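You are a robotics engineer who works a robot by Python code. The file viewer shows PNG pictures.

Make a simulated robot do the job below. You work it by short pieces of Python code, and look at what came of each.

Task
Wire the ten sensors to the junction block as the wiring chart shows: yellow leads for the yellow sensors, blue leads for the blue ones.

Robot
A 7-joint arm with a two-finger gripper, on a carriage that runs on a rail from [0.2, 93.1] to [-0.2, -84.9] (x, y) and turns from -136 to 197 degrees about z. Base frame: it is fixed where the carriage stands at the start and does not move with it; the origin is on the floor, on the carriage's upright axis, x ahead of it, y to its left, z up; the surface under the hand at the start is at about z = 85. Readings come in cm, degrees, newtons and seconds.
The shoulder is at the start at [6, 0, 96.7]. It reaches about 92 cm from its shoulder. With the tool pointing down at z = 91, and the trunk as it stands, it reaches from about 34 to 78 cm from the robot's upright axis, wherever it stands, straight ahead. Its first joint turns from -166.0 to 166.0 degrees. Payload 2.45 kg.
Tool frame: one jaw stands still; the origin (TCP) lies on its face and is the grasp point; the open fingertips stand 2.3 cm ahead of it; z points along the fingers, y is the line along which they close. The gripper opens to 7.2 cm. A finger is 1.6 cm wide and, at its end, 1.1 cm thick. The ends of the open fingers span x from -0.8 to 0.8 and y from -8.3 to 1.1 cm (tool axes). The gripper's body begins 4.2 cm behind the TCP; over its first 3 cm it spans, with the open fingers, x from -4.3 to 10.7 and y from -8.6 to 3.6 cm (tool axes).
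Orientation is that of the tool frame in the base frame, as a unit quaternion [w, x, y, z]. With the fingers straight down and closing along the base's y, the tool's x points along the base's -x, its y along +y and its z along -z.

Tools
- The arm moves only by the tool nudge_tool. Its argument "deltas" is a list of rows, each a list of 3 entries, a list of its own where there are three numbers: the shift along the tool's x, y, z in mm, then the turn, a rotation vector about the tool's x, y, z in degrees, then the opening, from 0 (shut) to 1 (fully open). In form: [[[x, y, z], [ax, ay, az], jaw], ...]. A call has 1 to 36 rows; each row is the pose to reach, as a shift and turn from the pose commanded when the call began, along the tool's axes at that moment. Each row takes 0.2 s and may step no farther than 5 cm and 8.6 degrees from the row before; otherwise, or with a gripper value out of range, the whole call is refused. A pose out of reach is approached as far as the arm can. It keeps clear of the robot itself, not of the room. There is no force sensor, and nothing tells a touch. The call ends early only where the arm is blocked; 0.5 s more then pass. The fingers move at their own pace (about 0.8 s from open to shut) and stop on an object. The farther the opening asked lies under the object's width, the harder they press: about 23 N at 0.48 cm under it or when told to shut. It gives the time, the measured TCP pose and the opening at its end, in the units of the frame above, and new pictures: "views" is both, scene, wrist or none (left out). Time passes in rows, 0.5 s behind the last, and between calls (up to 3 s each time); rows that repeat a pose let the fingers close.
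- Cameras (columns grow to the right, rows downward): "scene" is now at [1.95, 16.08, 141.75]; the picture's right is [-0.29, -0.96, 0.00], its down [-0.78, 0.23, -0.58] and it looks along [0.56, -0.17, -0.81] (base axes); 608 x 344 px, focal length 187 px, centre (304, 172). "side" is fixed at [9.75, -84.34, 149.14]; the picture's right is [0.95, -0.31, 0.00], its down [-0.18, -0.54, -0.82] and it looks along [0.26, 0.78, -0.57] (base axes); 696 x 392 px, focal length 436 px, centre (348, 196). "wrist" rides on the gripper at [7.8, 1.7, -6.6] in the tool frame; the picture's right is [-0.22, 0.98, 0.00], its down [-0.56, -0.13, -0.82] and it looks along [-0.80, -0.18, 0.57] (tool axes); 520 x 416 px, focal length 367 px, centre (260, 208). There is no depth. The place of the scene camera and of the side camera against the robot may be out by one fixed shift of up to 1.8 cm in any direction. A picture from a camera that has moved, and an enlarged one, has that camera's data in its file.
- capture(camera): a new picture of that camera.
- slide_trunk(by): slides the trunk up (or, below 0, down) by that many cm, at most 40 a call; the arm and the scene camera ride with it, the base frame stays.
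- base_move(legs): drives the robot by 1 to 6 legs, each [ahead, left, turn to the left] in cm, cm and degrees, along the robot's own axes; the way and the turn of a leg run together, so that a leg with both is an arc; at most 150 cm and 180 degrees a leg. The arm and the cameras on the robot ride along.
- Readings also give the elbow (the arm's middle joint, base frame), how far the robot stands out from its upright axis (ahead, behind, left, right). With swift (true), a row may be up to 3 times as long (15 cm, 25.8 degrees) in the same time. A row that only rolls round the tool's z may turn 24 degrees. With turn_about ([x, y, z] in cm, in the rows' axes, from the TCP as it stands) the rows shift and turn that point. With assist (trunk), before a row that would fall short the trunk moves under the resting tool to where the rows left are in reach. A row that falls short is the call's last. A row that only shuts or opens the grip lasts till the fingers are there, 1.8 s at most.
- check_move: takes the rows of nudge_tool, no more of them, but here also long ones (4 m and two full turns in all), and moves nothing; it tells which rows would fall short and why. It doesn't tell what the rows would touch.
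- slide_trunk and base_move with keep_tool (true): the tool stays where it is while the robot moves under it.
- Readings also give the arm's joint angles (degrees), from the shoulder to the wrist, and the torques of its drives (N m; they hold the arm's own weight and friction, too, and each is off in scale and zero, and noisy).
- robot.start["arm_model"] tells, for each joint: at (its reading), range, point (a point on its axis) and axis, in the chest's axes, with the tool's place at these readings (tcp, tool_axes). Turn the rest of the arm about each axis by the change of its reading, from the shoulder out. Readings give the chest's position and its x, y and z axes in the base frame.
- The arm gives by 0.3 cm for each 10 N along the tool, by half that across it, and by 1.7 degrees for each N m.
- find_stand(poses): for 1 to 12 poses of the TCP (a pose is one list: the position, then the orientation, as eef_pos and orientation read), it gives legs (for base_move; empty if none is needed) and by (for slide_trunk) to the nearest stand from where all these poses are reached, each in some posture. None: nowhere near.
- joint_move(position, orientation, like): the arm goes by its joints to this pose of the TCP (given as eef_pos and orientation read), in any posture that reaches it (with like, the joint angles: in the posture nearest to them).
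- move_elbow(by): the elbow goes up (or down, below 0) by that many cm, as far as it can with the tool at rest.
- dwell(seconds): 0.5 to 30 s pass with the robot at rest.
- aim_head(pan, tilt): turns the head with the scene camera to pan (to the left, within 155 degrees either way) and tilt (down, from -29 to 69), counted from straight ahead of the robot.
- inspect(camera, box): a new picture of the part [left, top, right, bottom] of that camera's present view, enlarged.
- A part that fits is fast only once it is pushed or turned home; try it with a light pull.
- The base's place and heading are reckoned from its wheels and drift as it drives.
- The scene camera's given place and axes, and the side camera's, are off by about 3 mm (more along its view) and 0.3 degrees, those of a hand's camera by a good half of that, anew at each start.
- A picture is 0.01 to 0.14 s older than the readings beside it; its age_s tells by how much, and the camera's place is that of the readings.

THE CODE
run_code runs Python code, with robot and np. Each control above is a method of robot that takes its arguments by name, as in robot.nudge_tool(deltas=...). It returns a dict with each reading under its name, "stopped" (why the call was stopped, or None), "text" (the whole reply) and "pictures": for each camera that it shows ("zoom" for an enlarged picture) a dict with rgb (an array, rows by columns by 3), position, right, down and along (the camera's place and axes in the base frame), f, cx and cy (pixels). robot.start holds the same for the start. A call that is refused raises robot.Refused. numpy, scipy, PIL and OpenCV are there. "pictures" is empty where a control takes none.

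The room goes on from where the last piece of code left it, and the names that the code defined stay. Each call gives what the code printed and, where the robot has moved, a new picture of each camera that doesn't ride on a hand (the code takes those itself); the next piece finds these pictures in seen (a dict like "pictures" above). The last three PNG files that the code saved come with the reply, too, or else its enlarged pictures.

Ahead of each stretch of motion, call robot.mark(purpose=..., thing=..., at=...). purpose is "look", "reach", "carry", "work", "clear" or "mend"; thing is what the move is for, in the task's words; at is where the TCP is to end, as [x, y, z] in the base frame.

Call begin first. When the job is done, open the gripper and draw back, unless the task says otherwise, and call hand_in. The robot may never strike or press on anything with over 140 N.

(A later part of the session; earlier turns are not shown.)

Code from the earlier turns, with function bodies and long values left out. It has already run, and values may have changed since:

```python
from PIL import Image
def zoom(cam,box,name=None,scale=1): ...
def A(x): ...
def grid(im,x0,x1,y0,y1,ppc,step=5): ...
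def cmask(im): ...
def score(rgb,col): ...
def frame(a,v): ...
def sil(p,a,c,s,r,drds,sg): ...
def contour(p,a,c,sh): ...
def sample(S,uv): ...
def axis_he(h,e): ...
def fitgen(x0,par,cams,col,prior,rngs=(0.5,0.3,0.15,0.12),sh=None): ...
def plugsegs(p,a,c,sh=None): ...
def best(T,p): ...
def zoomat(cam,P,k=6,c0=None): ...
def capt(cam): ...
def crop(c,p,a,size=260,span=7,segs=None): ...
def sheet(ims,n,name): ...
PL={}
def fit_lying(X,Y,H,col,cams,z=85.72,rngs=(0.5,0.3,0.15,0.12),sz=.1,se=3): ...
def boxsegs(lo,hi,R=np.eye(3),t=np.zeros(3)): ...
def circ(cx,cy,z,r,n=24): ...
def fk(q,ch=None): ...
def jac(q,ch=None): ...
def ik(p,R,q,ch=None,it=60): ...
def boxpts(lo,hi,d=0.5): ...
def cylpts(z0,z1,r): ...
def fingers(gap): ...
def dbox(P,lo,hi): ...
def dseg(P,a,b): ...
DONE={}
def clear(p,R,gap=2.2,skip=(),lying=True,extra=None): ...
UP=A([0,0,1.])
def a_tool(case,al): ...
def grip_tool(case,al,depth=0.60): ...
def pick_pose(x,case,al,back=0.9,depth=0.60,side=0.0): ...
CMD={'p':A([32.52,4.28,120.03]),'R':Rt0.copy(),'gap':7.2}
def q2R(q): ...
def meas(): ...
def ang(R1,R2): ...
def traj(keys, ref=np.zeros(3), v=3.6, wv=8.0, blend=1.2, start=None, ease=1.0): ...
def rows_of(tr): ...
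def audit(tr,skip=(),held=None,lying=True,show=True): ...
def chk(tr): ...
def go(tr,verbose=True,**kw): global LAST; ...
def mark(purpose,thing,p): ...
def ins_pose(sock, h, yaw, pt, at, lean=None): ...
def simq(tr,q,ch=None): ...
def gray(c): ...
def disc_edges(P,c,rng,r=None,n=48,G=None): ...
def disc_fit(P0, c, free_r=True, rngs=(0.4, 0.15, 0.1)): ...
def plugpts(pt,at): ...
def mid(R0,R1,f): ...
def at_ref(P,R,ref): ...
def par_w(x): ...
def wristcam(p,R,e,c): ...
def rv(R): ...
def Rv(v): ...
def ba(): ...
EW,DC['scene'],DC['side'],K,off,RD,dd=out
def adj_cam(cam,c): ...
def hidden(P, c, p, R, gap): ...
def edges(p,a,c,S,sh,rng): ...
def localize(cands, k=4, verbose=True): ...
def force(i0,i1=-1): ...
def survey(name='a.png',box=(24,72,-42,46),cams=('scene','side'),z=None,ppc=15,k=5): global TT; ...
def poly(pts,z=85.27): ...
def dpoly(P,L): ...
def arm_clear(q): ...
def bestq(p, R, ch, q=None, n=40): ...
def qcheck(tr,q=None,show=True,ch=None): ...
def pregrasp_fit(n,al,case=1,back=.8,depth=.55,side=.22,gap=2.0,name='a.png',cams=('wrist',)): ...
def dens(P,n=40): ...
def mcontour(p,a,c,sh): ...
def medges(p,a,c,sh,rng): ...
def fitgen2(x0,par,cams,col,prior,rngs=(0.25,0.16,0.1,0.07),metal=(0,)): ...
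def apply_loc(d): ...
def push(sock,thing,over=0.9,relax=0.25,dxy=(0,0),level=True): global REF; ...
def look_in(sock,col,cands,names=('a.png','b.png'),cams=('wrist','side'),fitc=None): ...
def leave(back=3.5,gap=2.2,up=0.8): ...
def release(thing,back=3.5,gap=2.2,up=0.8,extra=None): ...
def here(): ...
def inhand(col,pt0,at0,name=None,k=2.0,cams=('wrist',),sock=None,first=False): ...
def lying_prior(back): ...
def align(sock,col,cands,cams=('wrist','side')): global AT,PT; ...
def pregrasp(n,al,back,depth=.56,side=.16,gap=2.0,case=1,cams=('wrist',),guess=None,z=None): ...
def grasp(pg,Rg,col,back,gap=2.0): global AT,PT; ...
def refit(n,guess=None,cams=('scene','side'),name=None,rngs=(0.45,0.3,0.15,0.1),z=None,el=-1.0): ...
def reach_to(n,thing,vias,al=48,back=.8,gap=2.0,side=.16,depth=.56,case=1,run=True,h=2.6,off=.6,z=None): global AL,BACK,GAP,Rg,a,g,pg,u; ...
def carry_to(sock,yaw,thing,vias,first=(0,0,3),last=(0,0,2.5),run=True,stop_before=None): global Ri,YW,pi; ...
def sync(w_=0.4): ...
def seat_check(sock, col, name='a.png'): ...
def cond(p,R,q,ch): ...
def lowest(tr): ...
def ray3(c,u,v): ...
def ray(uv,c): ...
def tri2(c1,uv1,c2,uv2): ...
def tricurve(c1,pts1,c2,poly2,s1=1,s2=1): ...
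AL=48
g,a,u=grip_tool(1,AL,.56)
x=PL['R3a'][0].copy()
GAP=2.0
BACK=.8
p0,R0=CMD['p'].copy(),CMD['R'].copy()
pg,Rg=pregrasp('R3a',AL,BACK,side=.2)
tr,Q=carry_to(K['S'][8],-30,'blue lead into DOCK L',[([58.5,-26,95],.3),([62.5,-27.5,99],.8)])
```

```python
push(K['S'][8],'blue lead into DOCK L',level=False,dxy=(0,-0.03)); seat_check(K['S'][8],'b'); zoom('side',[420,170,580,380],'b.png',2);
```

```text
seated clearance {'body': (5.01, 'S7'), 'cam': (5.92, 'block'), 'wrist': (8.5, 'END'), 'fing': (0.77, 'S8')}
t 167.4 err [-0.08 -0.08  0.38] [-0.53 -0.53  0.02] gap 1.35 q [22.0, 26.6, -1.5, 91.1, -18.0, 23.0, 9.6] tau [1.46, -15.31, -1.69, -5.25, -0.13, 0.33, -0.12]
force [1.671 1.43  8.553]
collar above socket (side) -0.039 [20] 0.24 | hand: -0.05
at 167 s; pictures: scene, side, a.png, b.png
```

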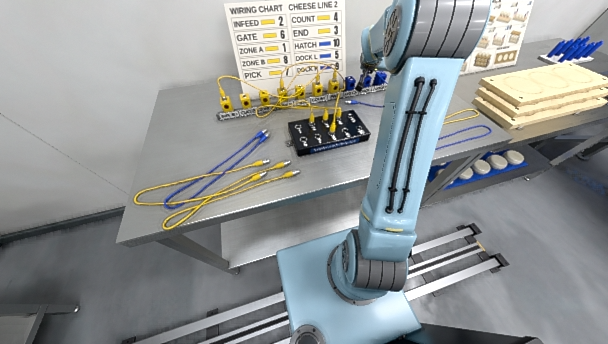

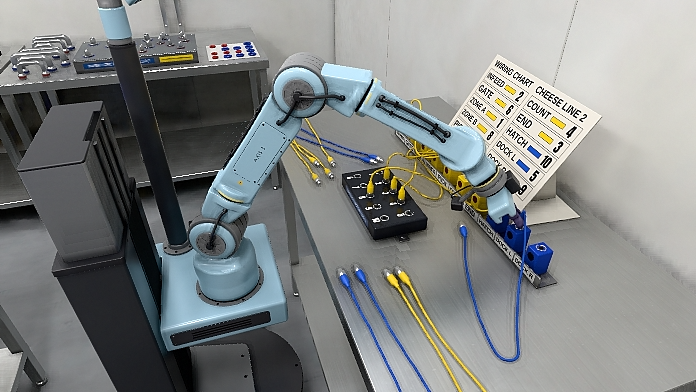

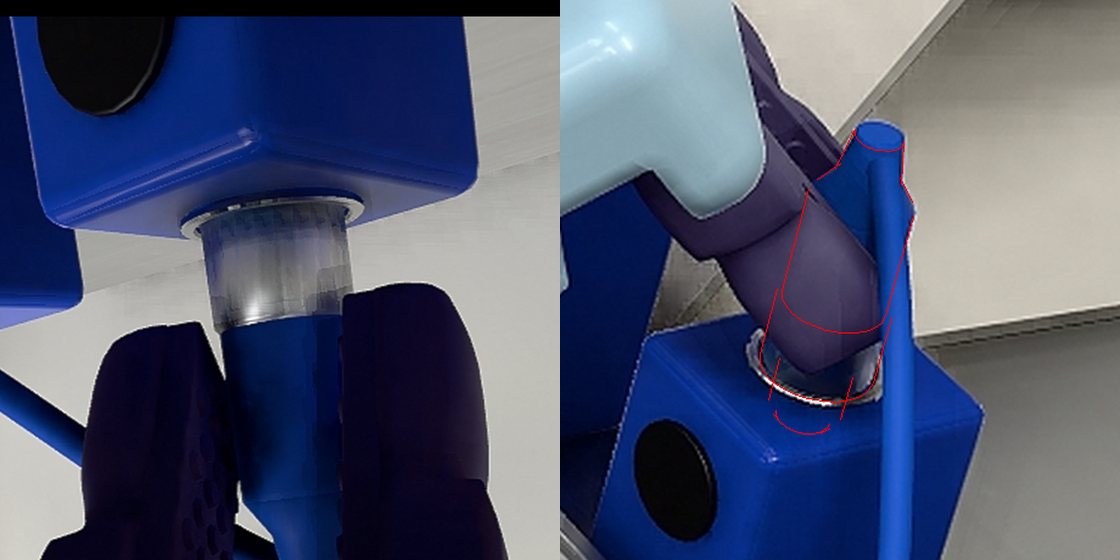

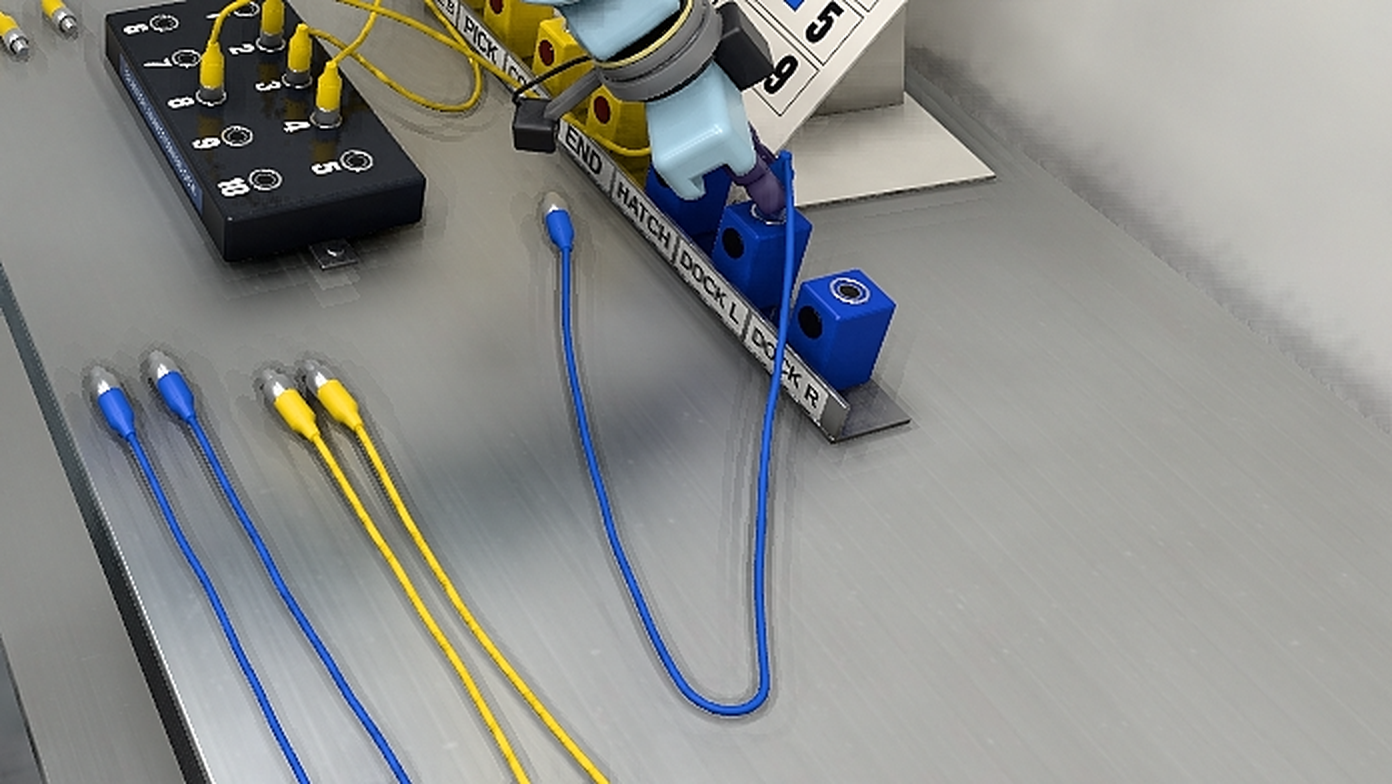

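```python
DONE['DOCK L']=K['S'][8]
release('blue lead for DOCK L',back=3.5,up=1.5); here(); sync()
ims=refit('R3b',(58.7,-19,70),cams=('side','scene'),name='a.png')
z1=zoomat('scene',[58,-15,90],5); z2=zoomat('side',[58,-15,90],4)
sheet([Image.fromarray(z1['rgb']).resize((1216,688),Image.LANCZOS),Image.fromarray(z2['rgb']).resize((1216,688),Image.LANCZOS)],1,'b.png')
tr,Q=reach_to('R3b','blue lead for DOCK L, second plug',[([58,-23,97],.45)],side=.2,run=False); lowest(tr)
```

```text
t 169.2 err [-0.09 -0.3   0.1 ] [ 0.29 -0.1   0.15] gap 2.14 q [22.5, 21.7, -0.4, 91.5, -18.2, 28.8, 6.7] tau [0.01, -18.53, -0.39, -9.35, -0.14, -0.78, -0.15]
R3b [ 58.587 -19.245  85.77   63.274  -1.   ] [0, 4] 0.12 moved [-0.067 -0.27  -6.571]
at grasp {'body': (2.21, 'table'), 'cam': (6.09, 'S7'), 'wrist': (5.04, 'S8'), 'fing': (2.63, 'rail')}
19 rows, max step [1.4 7.7] {'body': (4.06, 'S8', 18), 'cam': (7.34, 'DOCK L', 18), 'wrist': (5.51, 'DOCK L', 18), 'fing': (1.37, 'R3b', 18)}
end q [35. 37. -0. 82. 22. 92. 35.] margin [129.  81. 146.  56. 142.  70. 136.] dq [1. 2. 0. 2. 4. 7. 3.] ikerr 0.01 min|q6| 30.0 arm clear 9.0 elbow [ 29. -16. 115.]
every row is in reach
0  body[ 60. -21. 100.] cam[ 52. -18.  96.] wrist[ 56. -21. 102.] fing[ 64. -25.  96.]
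1  body[ 54. -29. 100.] cam[ 52. -17.  97.] wrist[ 55. -21. 103.] fing[ 61. -28.  96.]
2  body[ 53. -28. 100.] cam[ 54. -18.  98.] wrist[ 55. -21. 103.] fing[ 60. -27.  96.]
3  body[ 52. -28. 100.] cam[ 53. -17.  99.] wrist[ 54. -21. 104.] fing[ 59. -26.  96.]
4  body[ 52. -27. 100.] cam[ 53. -16. 101.] wrist[ 54. -21. 105.] fing[ 58. -25.  96.]
5  body[ 51. -26. 100.] cam[ 53. -15. 102.] wrist[ 53. -22. 105.] fing[ 57. -25.  96.]
6  body[ 50. -25. 100.] cam[ 53. -15. 103.] wrist[ 53. -23. 105.] fing[ 57. -24.  96.]
7  body[ 49. -24. 100.] cam[ 54. -15. 104.] wrist[ 52. -24. 106.] fing[ 56. -23.  96.]
8  body[ 50. -27. 100.] cam[ 54. -15. 104.] wrist[ 53. -25. 105.] fing[ 56. -24.  95.]
9  body[ 50. -26.  99.] cam[ 55. -15. 104.] wrist[ 53. -26. 104.] fing[ 56. -23.  94.]
10  body[ 50. -26.  98.] cam[ 56. -15. 105.] wrist[ 54. -27. 103.] fing[ 56. -23.  94.]
11  body[ 50. -25.  97.] cam[ 57. -16. 105.] wrist[ 55. -28. 102.] fing[ 56. -22.  93.]
12  body[ 50. -25.  96.] cam[ 58. -17. 104.] wrist[ 55. -28. 101.] fing[ 56. -21.  92.]
13  body[ 50. -24.  96.] cam[ 57. -24. 104.] wrist[ 55. -29.  99.] fing[ 56. -21.  92.]
14  body[ 55. -27.  94.] cam[ 58. -25. 103.] wrist[ 56. -29.  98.] fing[ 57. -20.  91.]
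15  body[ 55. -27.  93.] cam[ 58. -25. 102.] wrist[ 55. -29.  96.] fing[ 57. -20.  91.]
16  body[ 55. -27.  91.] cam[ 58. -26. 100.] wrist[ 55. -29.  95.] fing[ 57. -19.  89.]
17  body[ 55. -27.  90.] cam[ 58. -26.  99.] wrist[ 56. -29.  93.] fing[ 60. -21.  88.]
18  body[ 55. -27.  90.] cam[ 58. -26.  98.] wrist[ 56. -29.  93.] fing[ 60. -21.  88.]
at 169 s; pictures: scene, side, a.png, b.png
```

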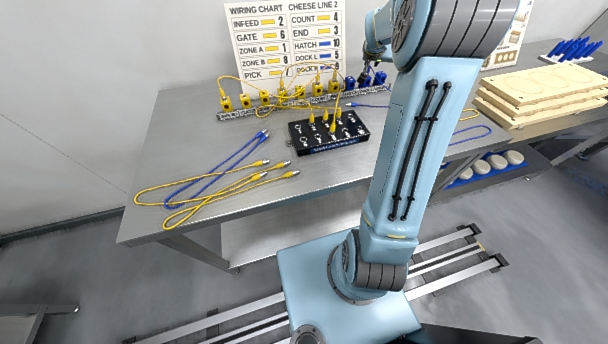

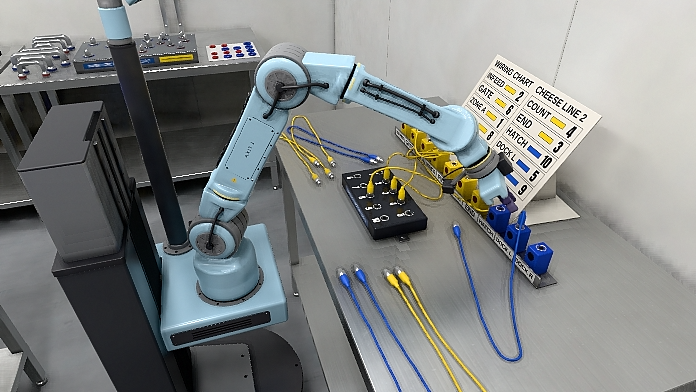

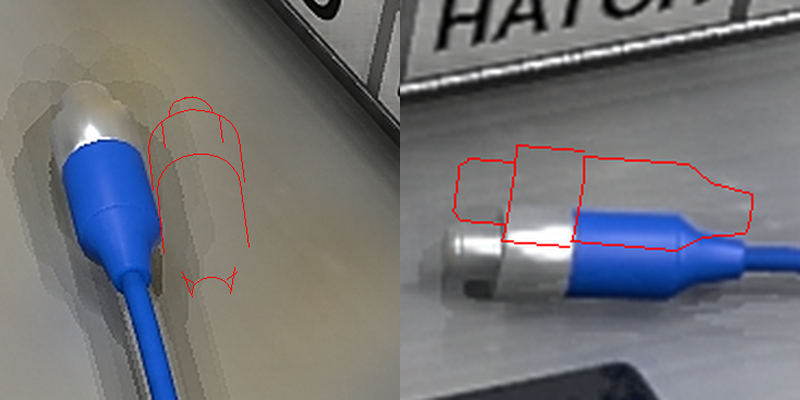

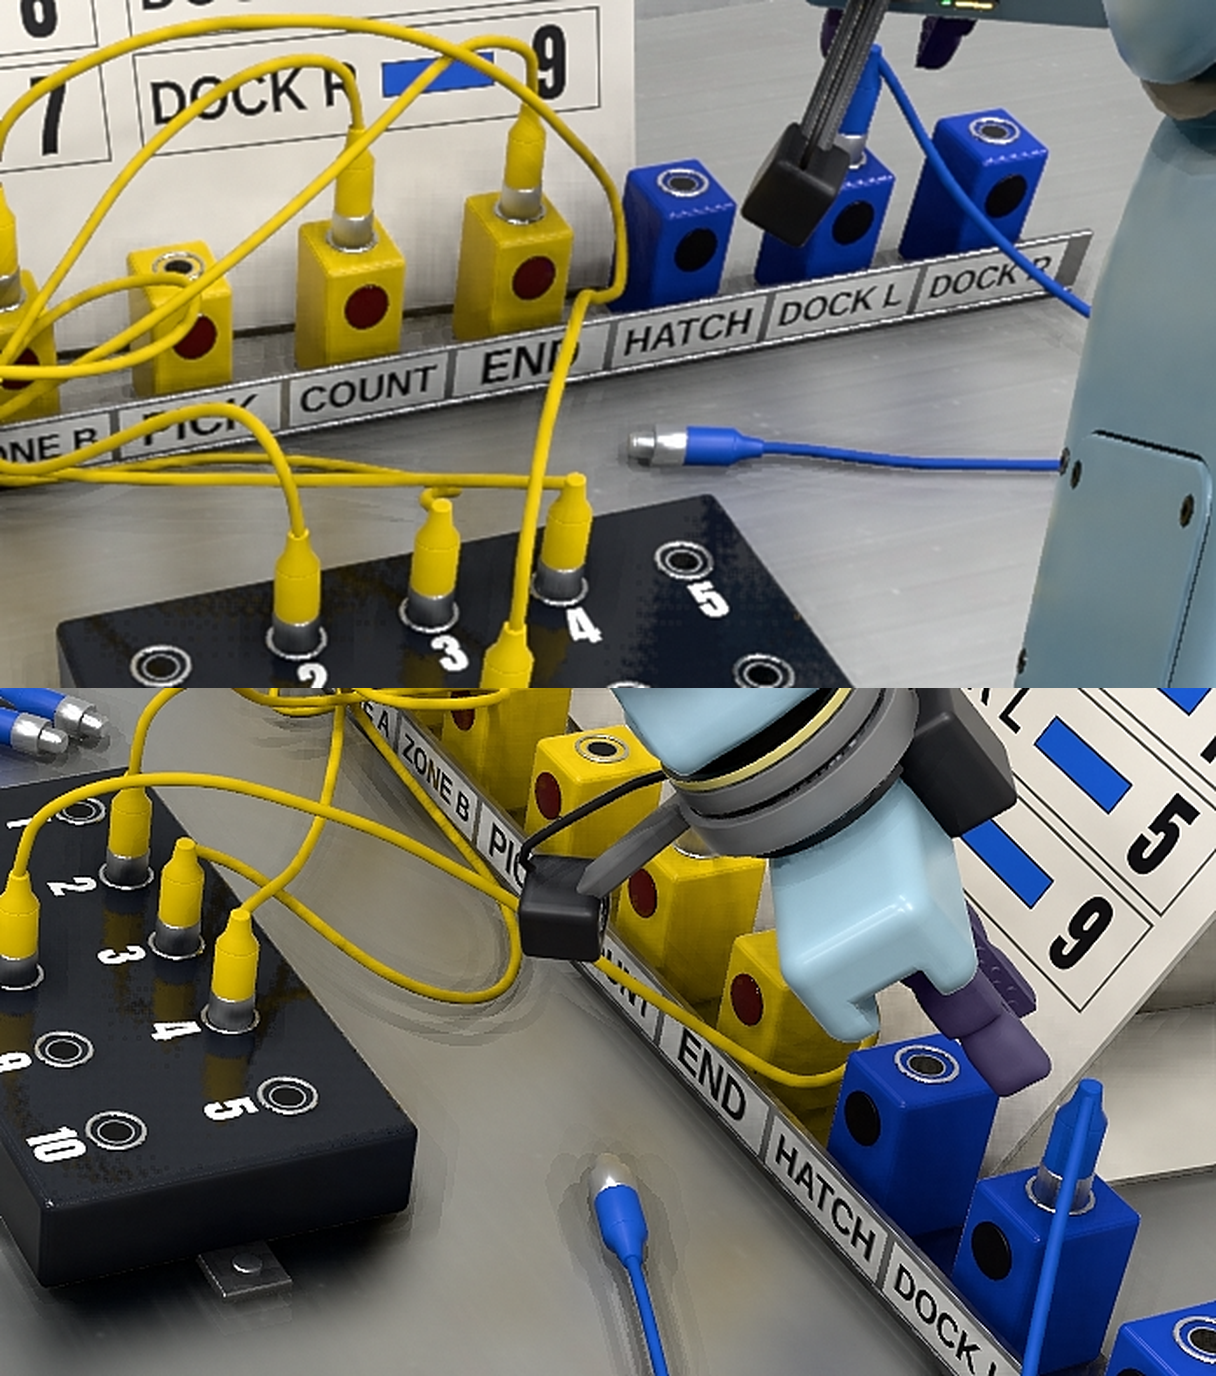

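```python
ims=refit('R3b',(57.0,-18.4,72),cams=('side','scene'),name='b.png')
tr,Q=reach_to('R3b','blue lead for DOCK L, second plug',[([57.5,-23,96.5],.45)],side=.2,run=True)
pg,Rg=pregrasp('R3b',AL,BACK,side=.2)
```

```text
R3b [ 57.194 -18.355  85.77   69.495  -1.   ] [46, 51] 0.15 moved [-1.394  0.89   6.22 ]
at grasp {'body': (2.21, 'table'), 'cam': (6.53, 'S7'), 'wrist': (5.22, 'table'), 'fing': (3.97, 'rail')}
19 rows, max step [1.3 7.5] {'body': (4.81, 'table', 18), 'cam': (8.01, 'block', 0), 'wrist': (5.93, 'DOCK L', 18), 'fing': (1.37, 'R3b', 18)}
end q [35. 37.  0. 82. 18. 96. 30.] margin [129.  81. 146.  56. 145.  65. 142.] dq [1. 2. 0. 2. 4. 7. 2.] ikerr 0.01 min|q6| 30.0 arm clear 9.0 elbow [ 29. -16. 115.]
every row is in reach
t 173.5 err [-0.04  0.19  0.03] [-0.08 -0.06  0.04] gap 2.04 q [36.2, 37.1, 1.5, 82.4, 17.0, 96.0, 29.8] tau [-0.5, -23.23, -0.13, -7.46, 0.78, 0.54, 0.15]
reading-cmd [-0.062  0.183  0.029]
R3b [ 57.308 -18.238  85.77   69.414  -1.   ] [33, 37] 0.29 moved [ 0.115  0.117 -0.081]
to go [-0.388  0.144 -2.629] turn 0.1 {'body': (2.21, 'table'), 'cam': (6.48, 'S7'), 'wrist': (5.22, 'table'), 'fing': (3.86, 'rail')}
at 173 s; pictures: scene, side, b.png, a.png
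```

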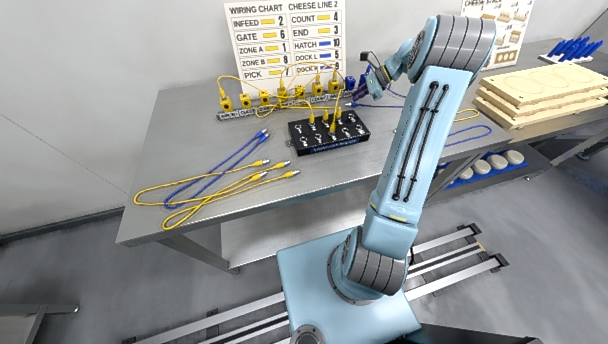

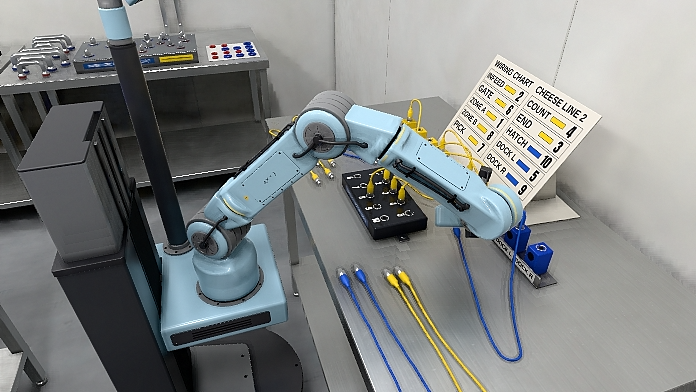

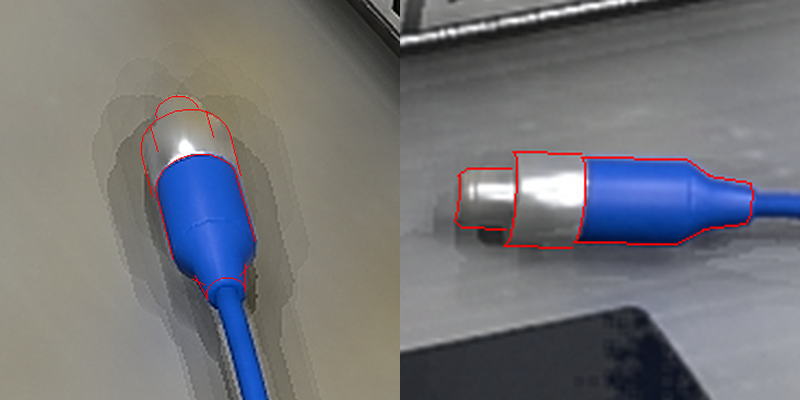

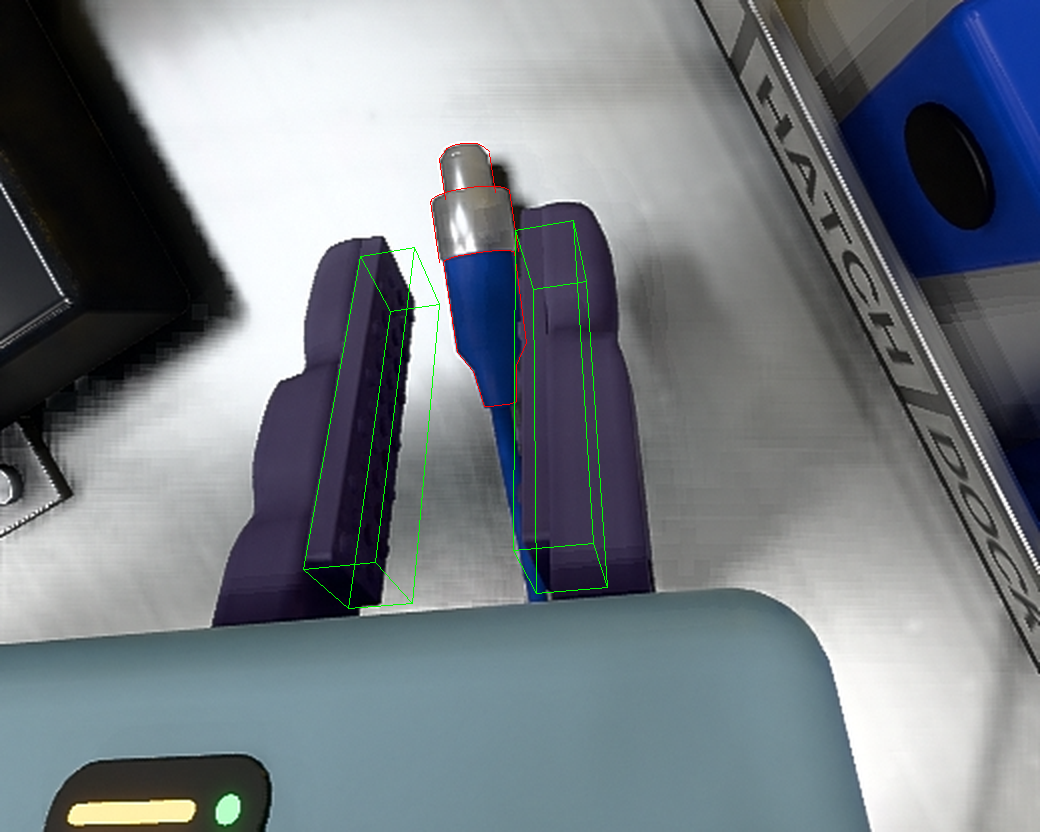

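```python
grasp(pg,Rg,'b',BACK); PL.pop('R3b')
for yw in (-20,0,15,30,45):
    print('yaw',yw); tr,Q=carry_to(K['B'][4],yw,'blue lead into socket 5',[([54,-18.5,94],.25),([49,-15.5,97],.8)],run=False)
```

```text
t 175.0 err [-0.04 -0.06  0.1 ] [ 0.08 -0.03 -0.01] gap 1.36 q [36.0, 38.0, 1.2, 85.5, 19.4, 92.3, 28.5] tau [-0.11, -22.51, 0.27, -7.72, 0.66, 0.66, 0.06]
reading-cmd [0.008 0.038 0.08 ]
in hand [-0.113 -0.681  2.462] axial,depth,lat [-0.172  0.095 -0.066] tilt [-1.422  0.909] [20, 35] 0.4 
yaw -20
seated {'body': (3.18, '4'), 'cam': (1.44, 'block'), 'wrist': (4.2, '8'), 'fing': (0.63, 'block')}
20 rows, max step [1.8 7.7] {'body': (3.96, 'table', 0), 'cam': (3.26, 'block', 19), 'wrist': (5.93, '8', 19), 'fing': (1.72, '4', 19), 'plug': (0.8, 'block', 19)}
end q [ 27.  -1.  12. 132. -24.   9.  21.] margin [128.  80. 135.  15. 140.  69. 143.] dq [1. 3. 2. 5. 5. 9. 6.] ikerr 0.01 min|q6| 9.0 arm clear 8.9 elbow [  9.  -1. 125.]
every row is in reach
yaw 0
seated {'body': (4.25, '4'), 'cam': (2.61, 'block'), 'wrist': (6.38, '8'), 'fing': (0.63, 'block')}
21 rows, max step [1.8 7.9] {'body': (4.0, 'table', 0), 'cam': (3.91, 'block', 20), 'wrist': (6.03, 'S8', 0), 'fing': (2.09, '4', 19), 'plug': (0.8, 'block', 20)}
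end q [ 35.  -1.  11. 131.  53.  22. -83.] margin [127.  80. 135.  16. 111.  69.  89.] dq [ 1.  3.  1.  4. 11.  6. 14.] ikerr 0.01 min|q6| 22.0 arm clear 8.9 elbow [  9.  -1. 125.]
every row is in reach
yaw 15
seated {'body': (4.68, 'block'), 'cam': (2.73, 'block'), 'wrist': (6.67, 'block'), 'fing': (0.63, 'block')}
23 rows, max step [1.7 7.7] {'body': (3.93, 'table', 0), 'cam': (3.83, 'block', 22), 'wrist': (5.99, 'S8', 0), 'fing': (2.05, '4', 22), 'plug': (0.8, 'block', 22)}
end q [  47.    2.   17.  128.   51.   37. -103.] margin [117.  80. 130.  19. 113.  69.  69.] dq [ 1.  2.  1.  4.  7.  4. 12.] ikerr 0.0 min|q6| 37.0 arm clear 8.9 elbow [ 10.  -3. 125.]
every row is in reach
yaw 30
seated {'body': (4.68, 'block'), 'cam': (2.65, 'block'), 'wrist': (6.76, 'block'), 'fing': (0.63, 'block')}
24 rows, max step [1.7 7.8] {'body': (3.95, 'table', 0), 'cam': (3.9, 'block', 23), 'wrist': (6.0, 'S8', 0), 'fing': (2.2, '4', 23), 'plug': (0.8, 'block', 23)}
end q [  56.    6.   24.  124.   41.   50. -116.] margin [108.  80. 123.  23. 123.  69.  56.] dq [ 1.  2.  1.  3.  5.  3. 11.] ikerr 0.0 min|q6| 50.0 arm clear 8.9 elbow [ 12.  -6. 125.]
every row is in reach
yaw 45
seated {'body': (4.68, 'block'), 'cam': (3.53, 'block'), 'wrist': (7.29, 'block'), 'fing': (0.63, 'block')}
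25 rows, max step [1.7 7.9] {'body': (3.97, 'table', 0), 'cam': (4.69, 'block', 24), 'wrist': (6.01, 'S8', 0), 'fing': (2.48, 'block', 24), 'plug': (0.8, 'block', 24)}
end q [  63.   11.   32.  118.   30.   61. -125.] margin [100.  80. 115.  29. 134.  68.  47.] dq [2. 2. 2. 3. 3. 2. 9.] ikerr 0.0 min|q6| 61.0 arm clear 8.9 elbow [ 13.  -9. 124.]
every row is in reach
at 175 s; pictures: scene, side, a.png
```

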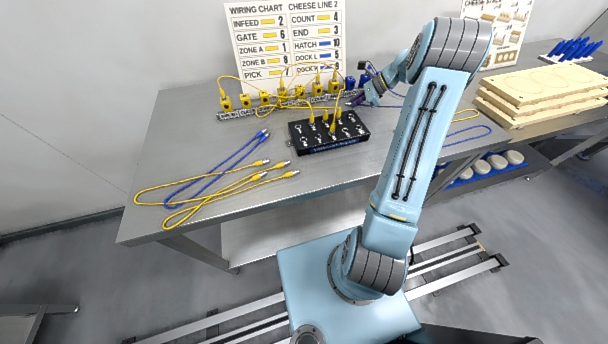

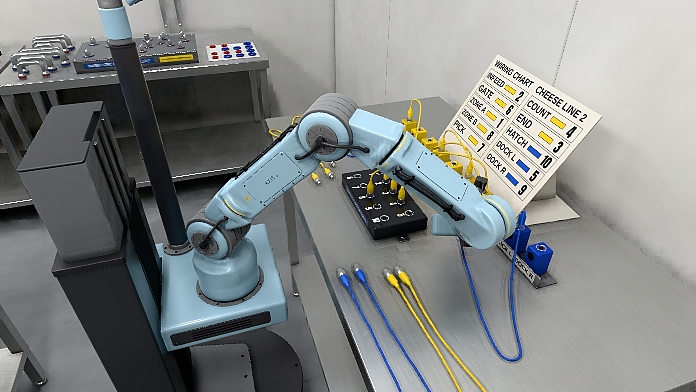

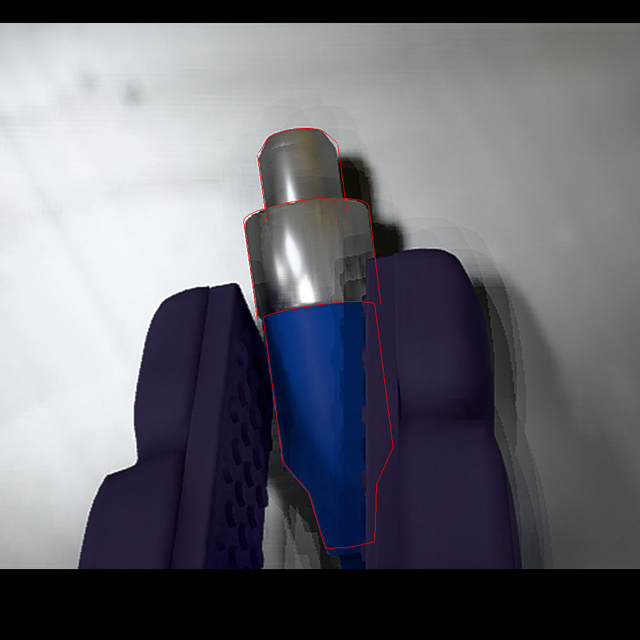

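```python
tr,Q=carry_to(K['B'][4],20,'blue lead for DOCK L into socket 5',[([54,-18.5,93.5],.25),([49.5,-15.5,96.5],.8)])
O=align(K['B'][4],'b',[('B',i) for i in (4,8,9,0)])
```

```text
seated {'body': (4.68, 'block'), 'cam': (2.56, 'block'), 'wrist': (6.66, 'block'), 'fing': (0.63, 'block')}
23 rows, max step [1.7 7.8] {'body': (3.96, 'table', 0), 'cam': (3.72, 'block', 22), 'wrist': (6.01, 'S8', 0), 'fing': (2.08, '4', 22), 'plug': (0.8, 'block', 22)}
end q [  51.    3.   20.  127.   48.   42. -108.] margin [113.  80. 127.  20. 116.  69.  64.] dq [ 1.  2.  1.  4.  6.  4. 12.] ikerr 0.0 min|q6| 42.0 arm clear 8.9 elbow [ 11.  -4. 125.]
every row is in reach
t 180.2 err [-0.14 -0.06 -0.08] [ 0.03  0.21 -0.12] gap 1.36 q [49.0, 3.2, 18.1, 127.1, 47.7, 41.9, -108.0] tau [-0.65, -9.98, -0.24, -8.26, 0.3, -0.15, -0.09]
   B 4 [-0.219  0.029] 0.524 48
  shift [ 0.071 -0.053  0.052 -0.001 -0.01  -0.008] n 1 chi2 0.6
reading-cmd [-0.065 -0.024 -0.111] true-cmd [ 0.006 -0.078 -0.057]
in hand [-0.112 -0.659  2.455] axial,depth,lat [-0.005 -0.006 -0.044] tilt [-0.41   1.114] [22, 0, 36] 0.47 ('tip-socket', array([-0.036, -0.064,  0.871]), 'lean', array([-0.631,  0.022]))
at 180 s; pictures: scene, side, a.png
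```

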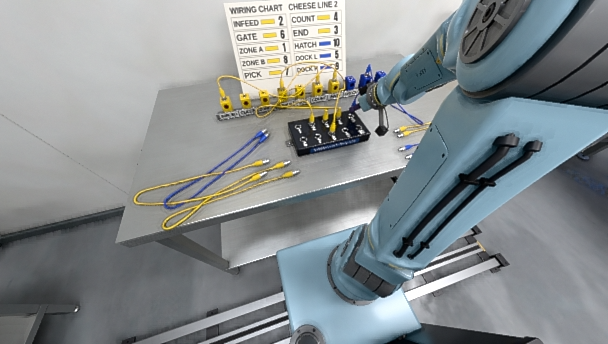

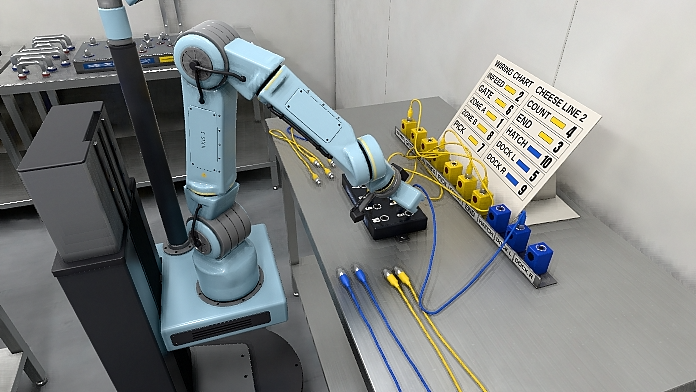

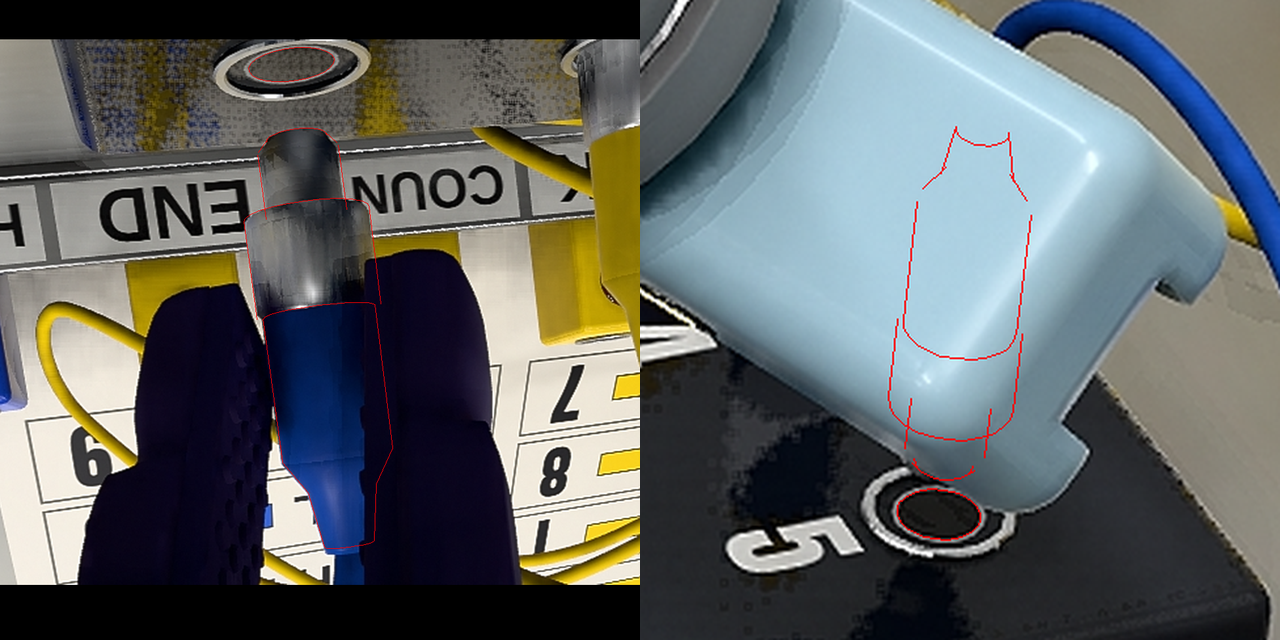

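```python
push(K['B'][4],'blue lead for DOCK L into socket 5',level=False,dxy=(0.02,-0.03)); seat_check(K['B'][4],'b')
```

```text
seated clearance {'body': (4.74, 'block'), 'cam': (2.47, 'block'), 'wrist': (6.73, 'block'), 'fing': (0.69, 'block')}
t 182.4 err [-0.12  0.08  0.22] [ 0.1  -0.56 -0.25] gap 1.36 q [49.0, 5.0, 18.5, 129.3, 54.1, 39.0, -113.9] tau [-0.37, -8.7, -1.04, -5.49, -0.25, -0.33, -0.11]
force [3.613 0.115 4.142]
collar above socket (side) 0.0 [0] 0.0 | hand: -0.0
at 182 s; pictures: scene, side, a.png
```

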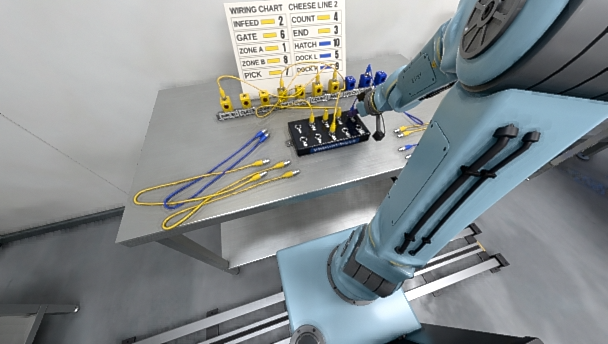

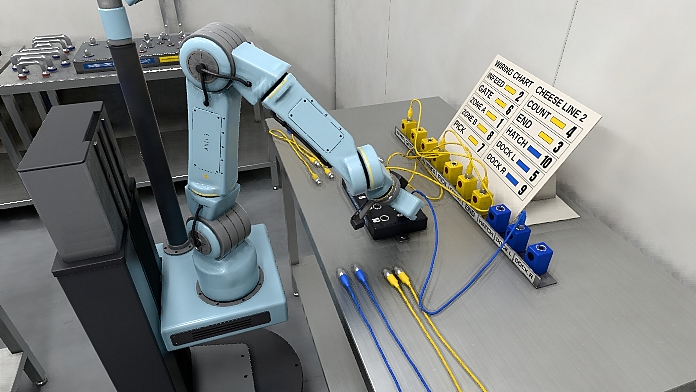

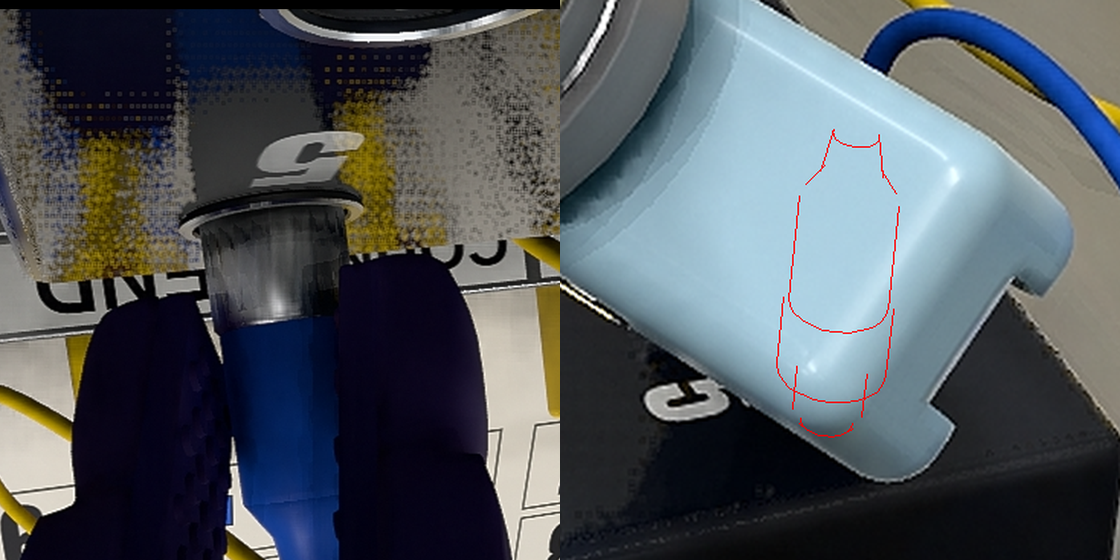

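```python
DONE['5']=K['B'][4]
release('blue lead for DOCK L',back=3.5,up=2.0); here(); sync()
survey('s.png',box=(22,70,-60,-4),cams=('side',),ppc=22)
ims=sum([refit(n,cams=('side',)) for n in ('R5a','R5b','R4a','R4b')],[]); sheet(ims,4,'a.png')
tr,Q=reach_to('R5a','blue lead for HATCH, first plug',[([40,-17,98],.25),([33,-24,96],.8)],side=.2,run=False); lowest(tr)
```

```text
t 184.2 err [-0.06  0.11 -0.09] [ 0.09  0.07 -0.22] gap 2.18 q [50.5, -1.5, 15.8, 126.8, 42.6, 48.9, -107.3] tau [-0.69, -8.42, -0.57, -8.41, 0.51, -0.15, -0.16]
R5a [ 31.521 -24.645  85.77   93.411  -1.   ] [42] 0.43 moved [-0.001 -0.     0.338]
R5b [ 28.121 -24.834  85.77   93.693  -1.   ] [42] 0.42 moved [-0.058 -0.065  0.392]
R4a [ 39.22  -27.909  85.77  100.809  -1.   ] [38] 0.62 moved [0.511 0.114 4.072]
R4b [ 36.951 -27.846  85.77   97.456  -1.   ] [51] 0.43 moved [0.102 0.044 0.95 ]
at grasp {'body': (2.21, 'table'), 'cam': (10.11, 'R4b'), 'wrist': (5.22, 'table'), 'fing': (0.48, 'R5b')}
20 rows, max step [1.9 8. ] {'body': (4.79, 'R4b', 19), 'cam': (7.58, 'block', 0), 'wrist': (7.82, 'table', 19), 'fing': (1.37, 'R5a', 19)}
end q [ 58.  26.   4. 103. -16. 115. -12.] margin [106.  81. 131.  21. 123.  45.  67.] dq [ 1.  3.  1.  3.  8.  6. 10.] ikerr 0.01 min|q6| 49.0 arm clear 12.4 elbow [ 17. -18. 119.]
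every row is in reach
0  body[ 38. -13.  98.] cam[ 31. -17.  94.] wrist[ 36. -17. 100.] fing[ 44. -12.  94.]
1  body[ 41. -23.  99.] cam[ 30. -17.  96.] wrist[ 35. -17. 101.] fing[ 44. -17.  94.]
2  body[ 39. -24.  99.] cam[ 31. -16.  97.] wrist[ 34. -18. 102.] fing[ 43. -18.  95.]
3  body[ 37. -24. 100.] cam[ 30. -16.  99.] wrist[ 34. -19. 104.] fing[ 41. -18.  96.]
4  body[ 36. -25. 100.] cam[ 29. -16. 101.] wrist[ 33. -20. 105.] fing[ 40. -19.  96.]
5  body[ 34. -25. 100.] cam[ 28. -16. 102.] wrist[ 33. -21. 105.] fing[ 38. -19.  96.]
6  body[ 33. -26. 100.] cam[ 28. -16. 103.] wrist[ 33. -23. 106.] fing[ 37. -20.  96.]
7  body[ 32. -26. 100.] cam[ 28. -16. 104.] wrist[ 33. -24. 106.] fing[ 36. -21.  96.]
8  body[ 31. -27. 100.] cam[ 28. -17. 104.] wrist[ 34. -25. 105.] fing[ 35. -21.  96.]
9  body[ 33. -29. 100.] cam[ 28. -17. 105.] wrist[ 34. -27. 105.] fing[ 35. -22.  96.]
10  body[ 32. -30.  99.] cam[ 29. -18. 106.] wrist[ 34. -28. 105.] fing[ 34. -23.  95.]
11  body[ 30. -30.  99.] cam[ 29. -19. 106.] wrist[ 34. -29. 104.] fing[ 33. -24.  95.]
12  body[ 29. -31.  99.] cam[ 30. -20. 107.] wrist[ 34. -31. 103.] fing[ 32. -24.  95.]
13  body[ 28. -31.  98.] cam[ 30. -21. 107.] wrist[ 34. -32. 103.] fing[ 31. -25.  95.]
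14  body[ 27. -31.  97.] cam[ 33. -28. 106.] wrist[ 34. -33. 101.] fing[ 31. -25.  94.]
15  body[ 33. -32.  96.] cam[ 34. -29. 104.] wrist[ 34. -34.  99.] fing[ 30. -25.  93.]
16  body[ 32. -33.  94.] cam[ 34. -30. 102.] wrist[ 34. -34.  97.] fing[ 30. -25.  91.]
17  body[ 32. -33.  92.] cam[ 34. -31. 100.] wrist[ 33. -35.  95.] fing[ 30. -25.  90.]
18  body[ 32. -33.  90.] cam[ 34. -31.  99.] wrist[ 34. -35.  93.] fing[ 33. -25.  88.]
19  body[ 32. -33.  90.] cam[ 34. -31.  98.] wrist[ 34. -35.  93.] fing[ 33. -25.  88.]
at 184 s; pictures: scene, side, s.png, a.png
```

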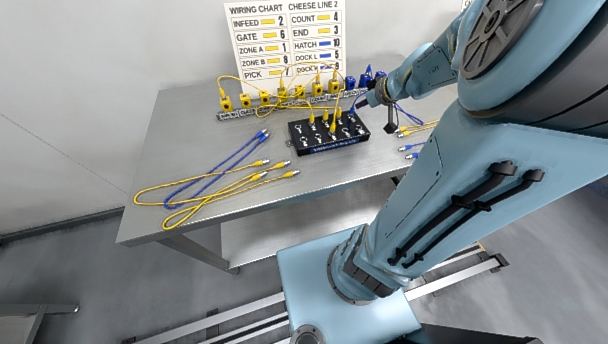

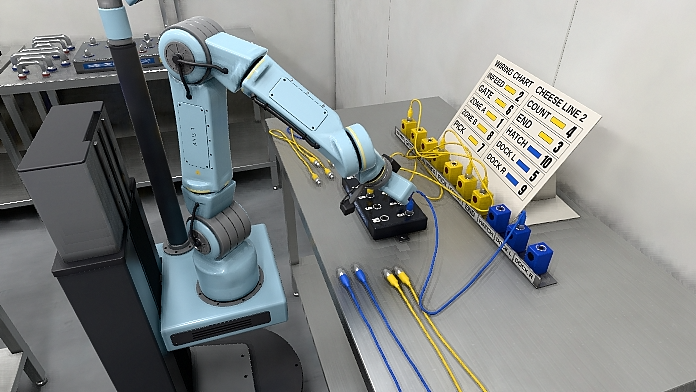

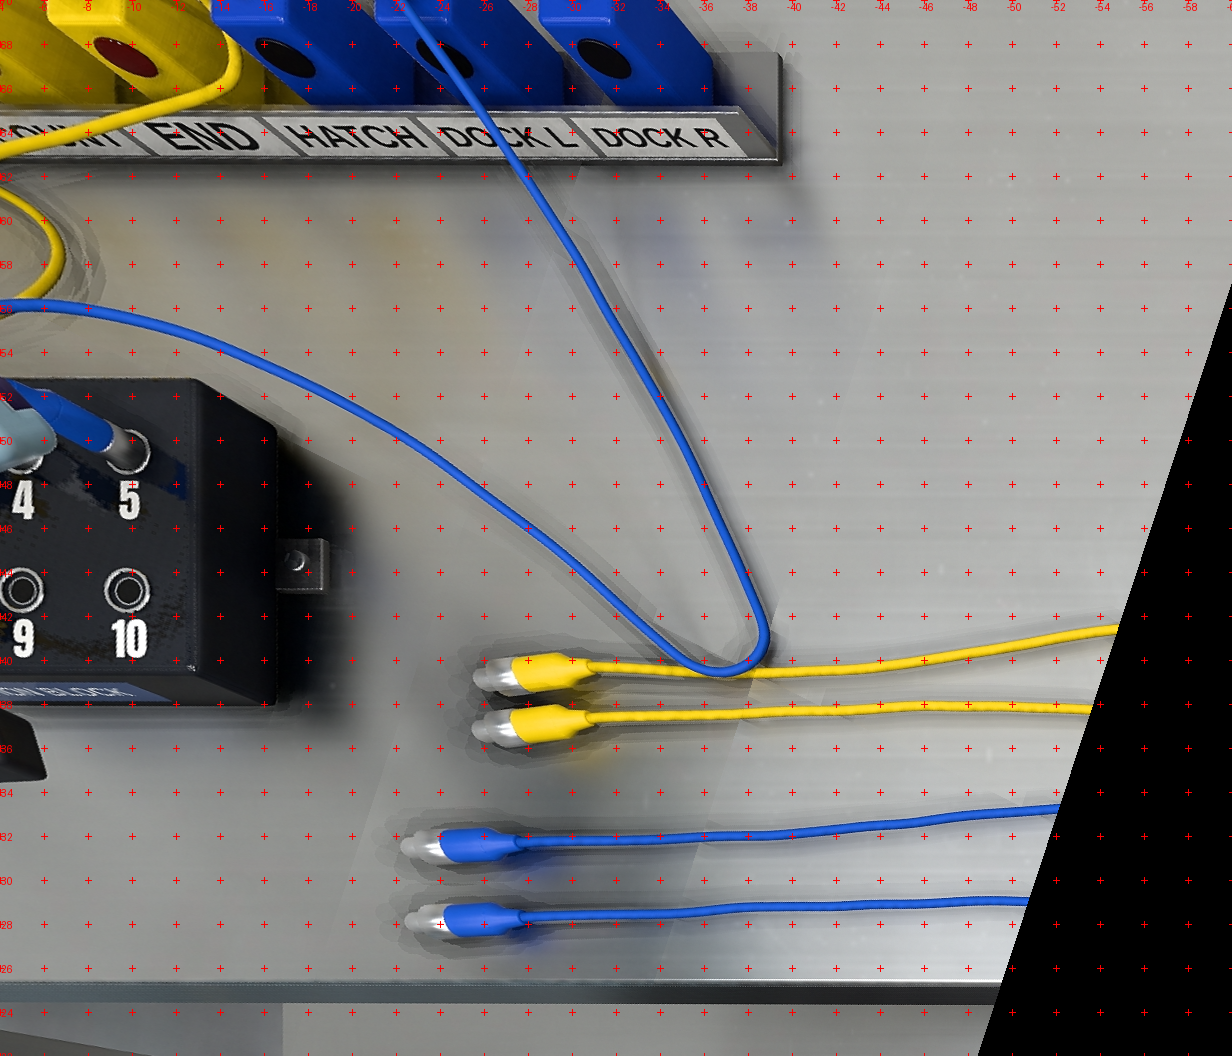

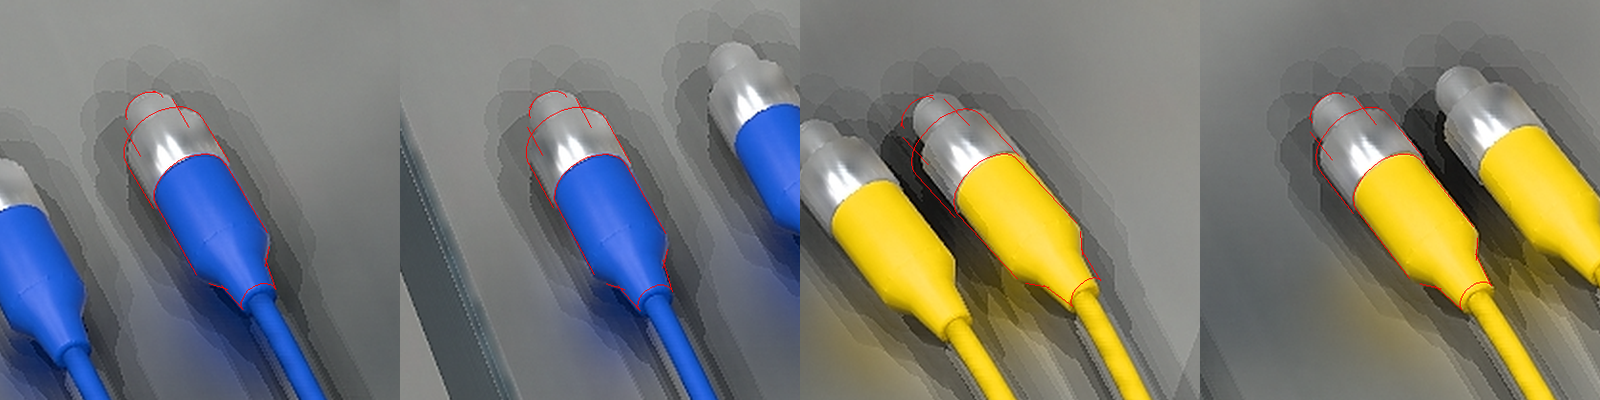

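```python
mark('reach','blue lead for HATCH, first plug',pg); go(tr); pg,Rg=pregrasp('R5a',AL,BACK,side=.22)
```

```text
t 188.5 err [-0.1   0.01 -0.03] [-0.17  0.   -0.04] gap 2.05 q [59.4, 26.1, 5.9, 103.2, -15.8, 113.7, -11.2] tau [-0.16, -18.25, -0.03, -6.51, 0.33, 0.62, 0.09]
reading-cmd [ 0.024  0.044 -0.1  ]
R5a [ 31.541 -24.62   85.77   92.914  -1.   ] [45, 44] 0.37 moved [ 0.02   0.025 -0.497]
to go [-0.599 -0.063 -2.5  ] turn 0.5 {'body': (2.21, 'table'), 'cam': (10.12, 'R4b'), 'wrist': (5.22, 'table'), 'fing': (0.51, 'R5b')}
at 189 s; pictures: scene, side, a.png
```

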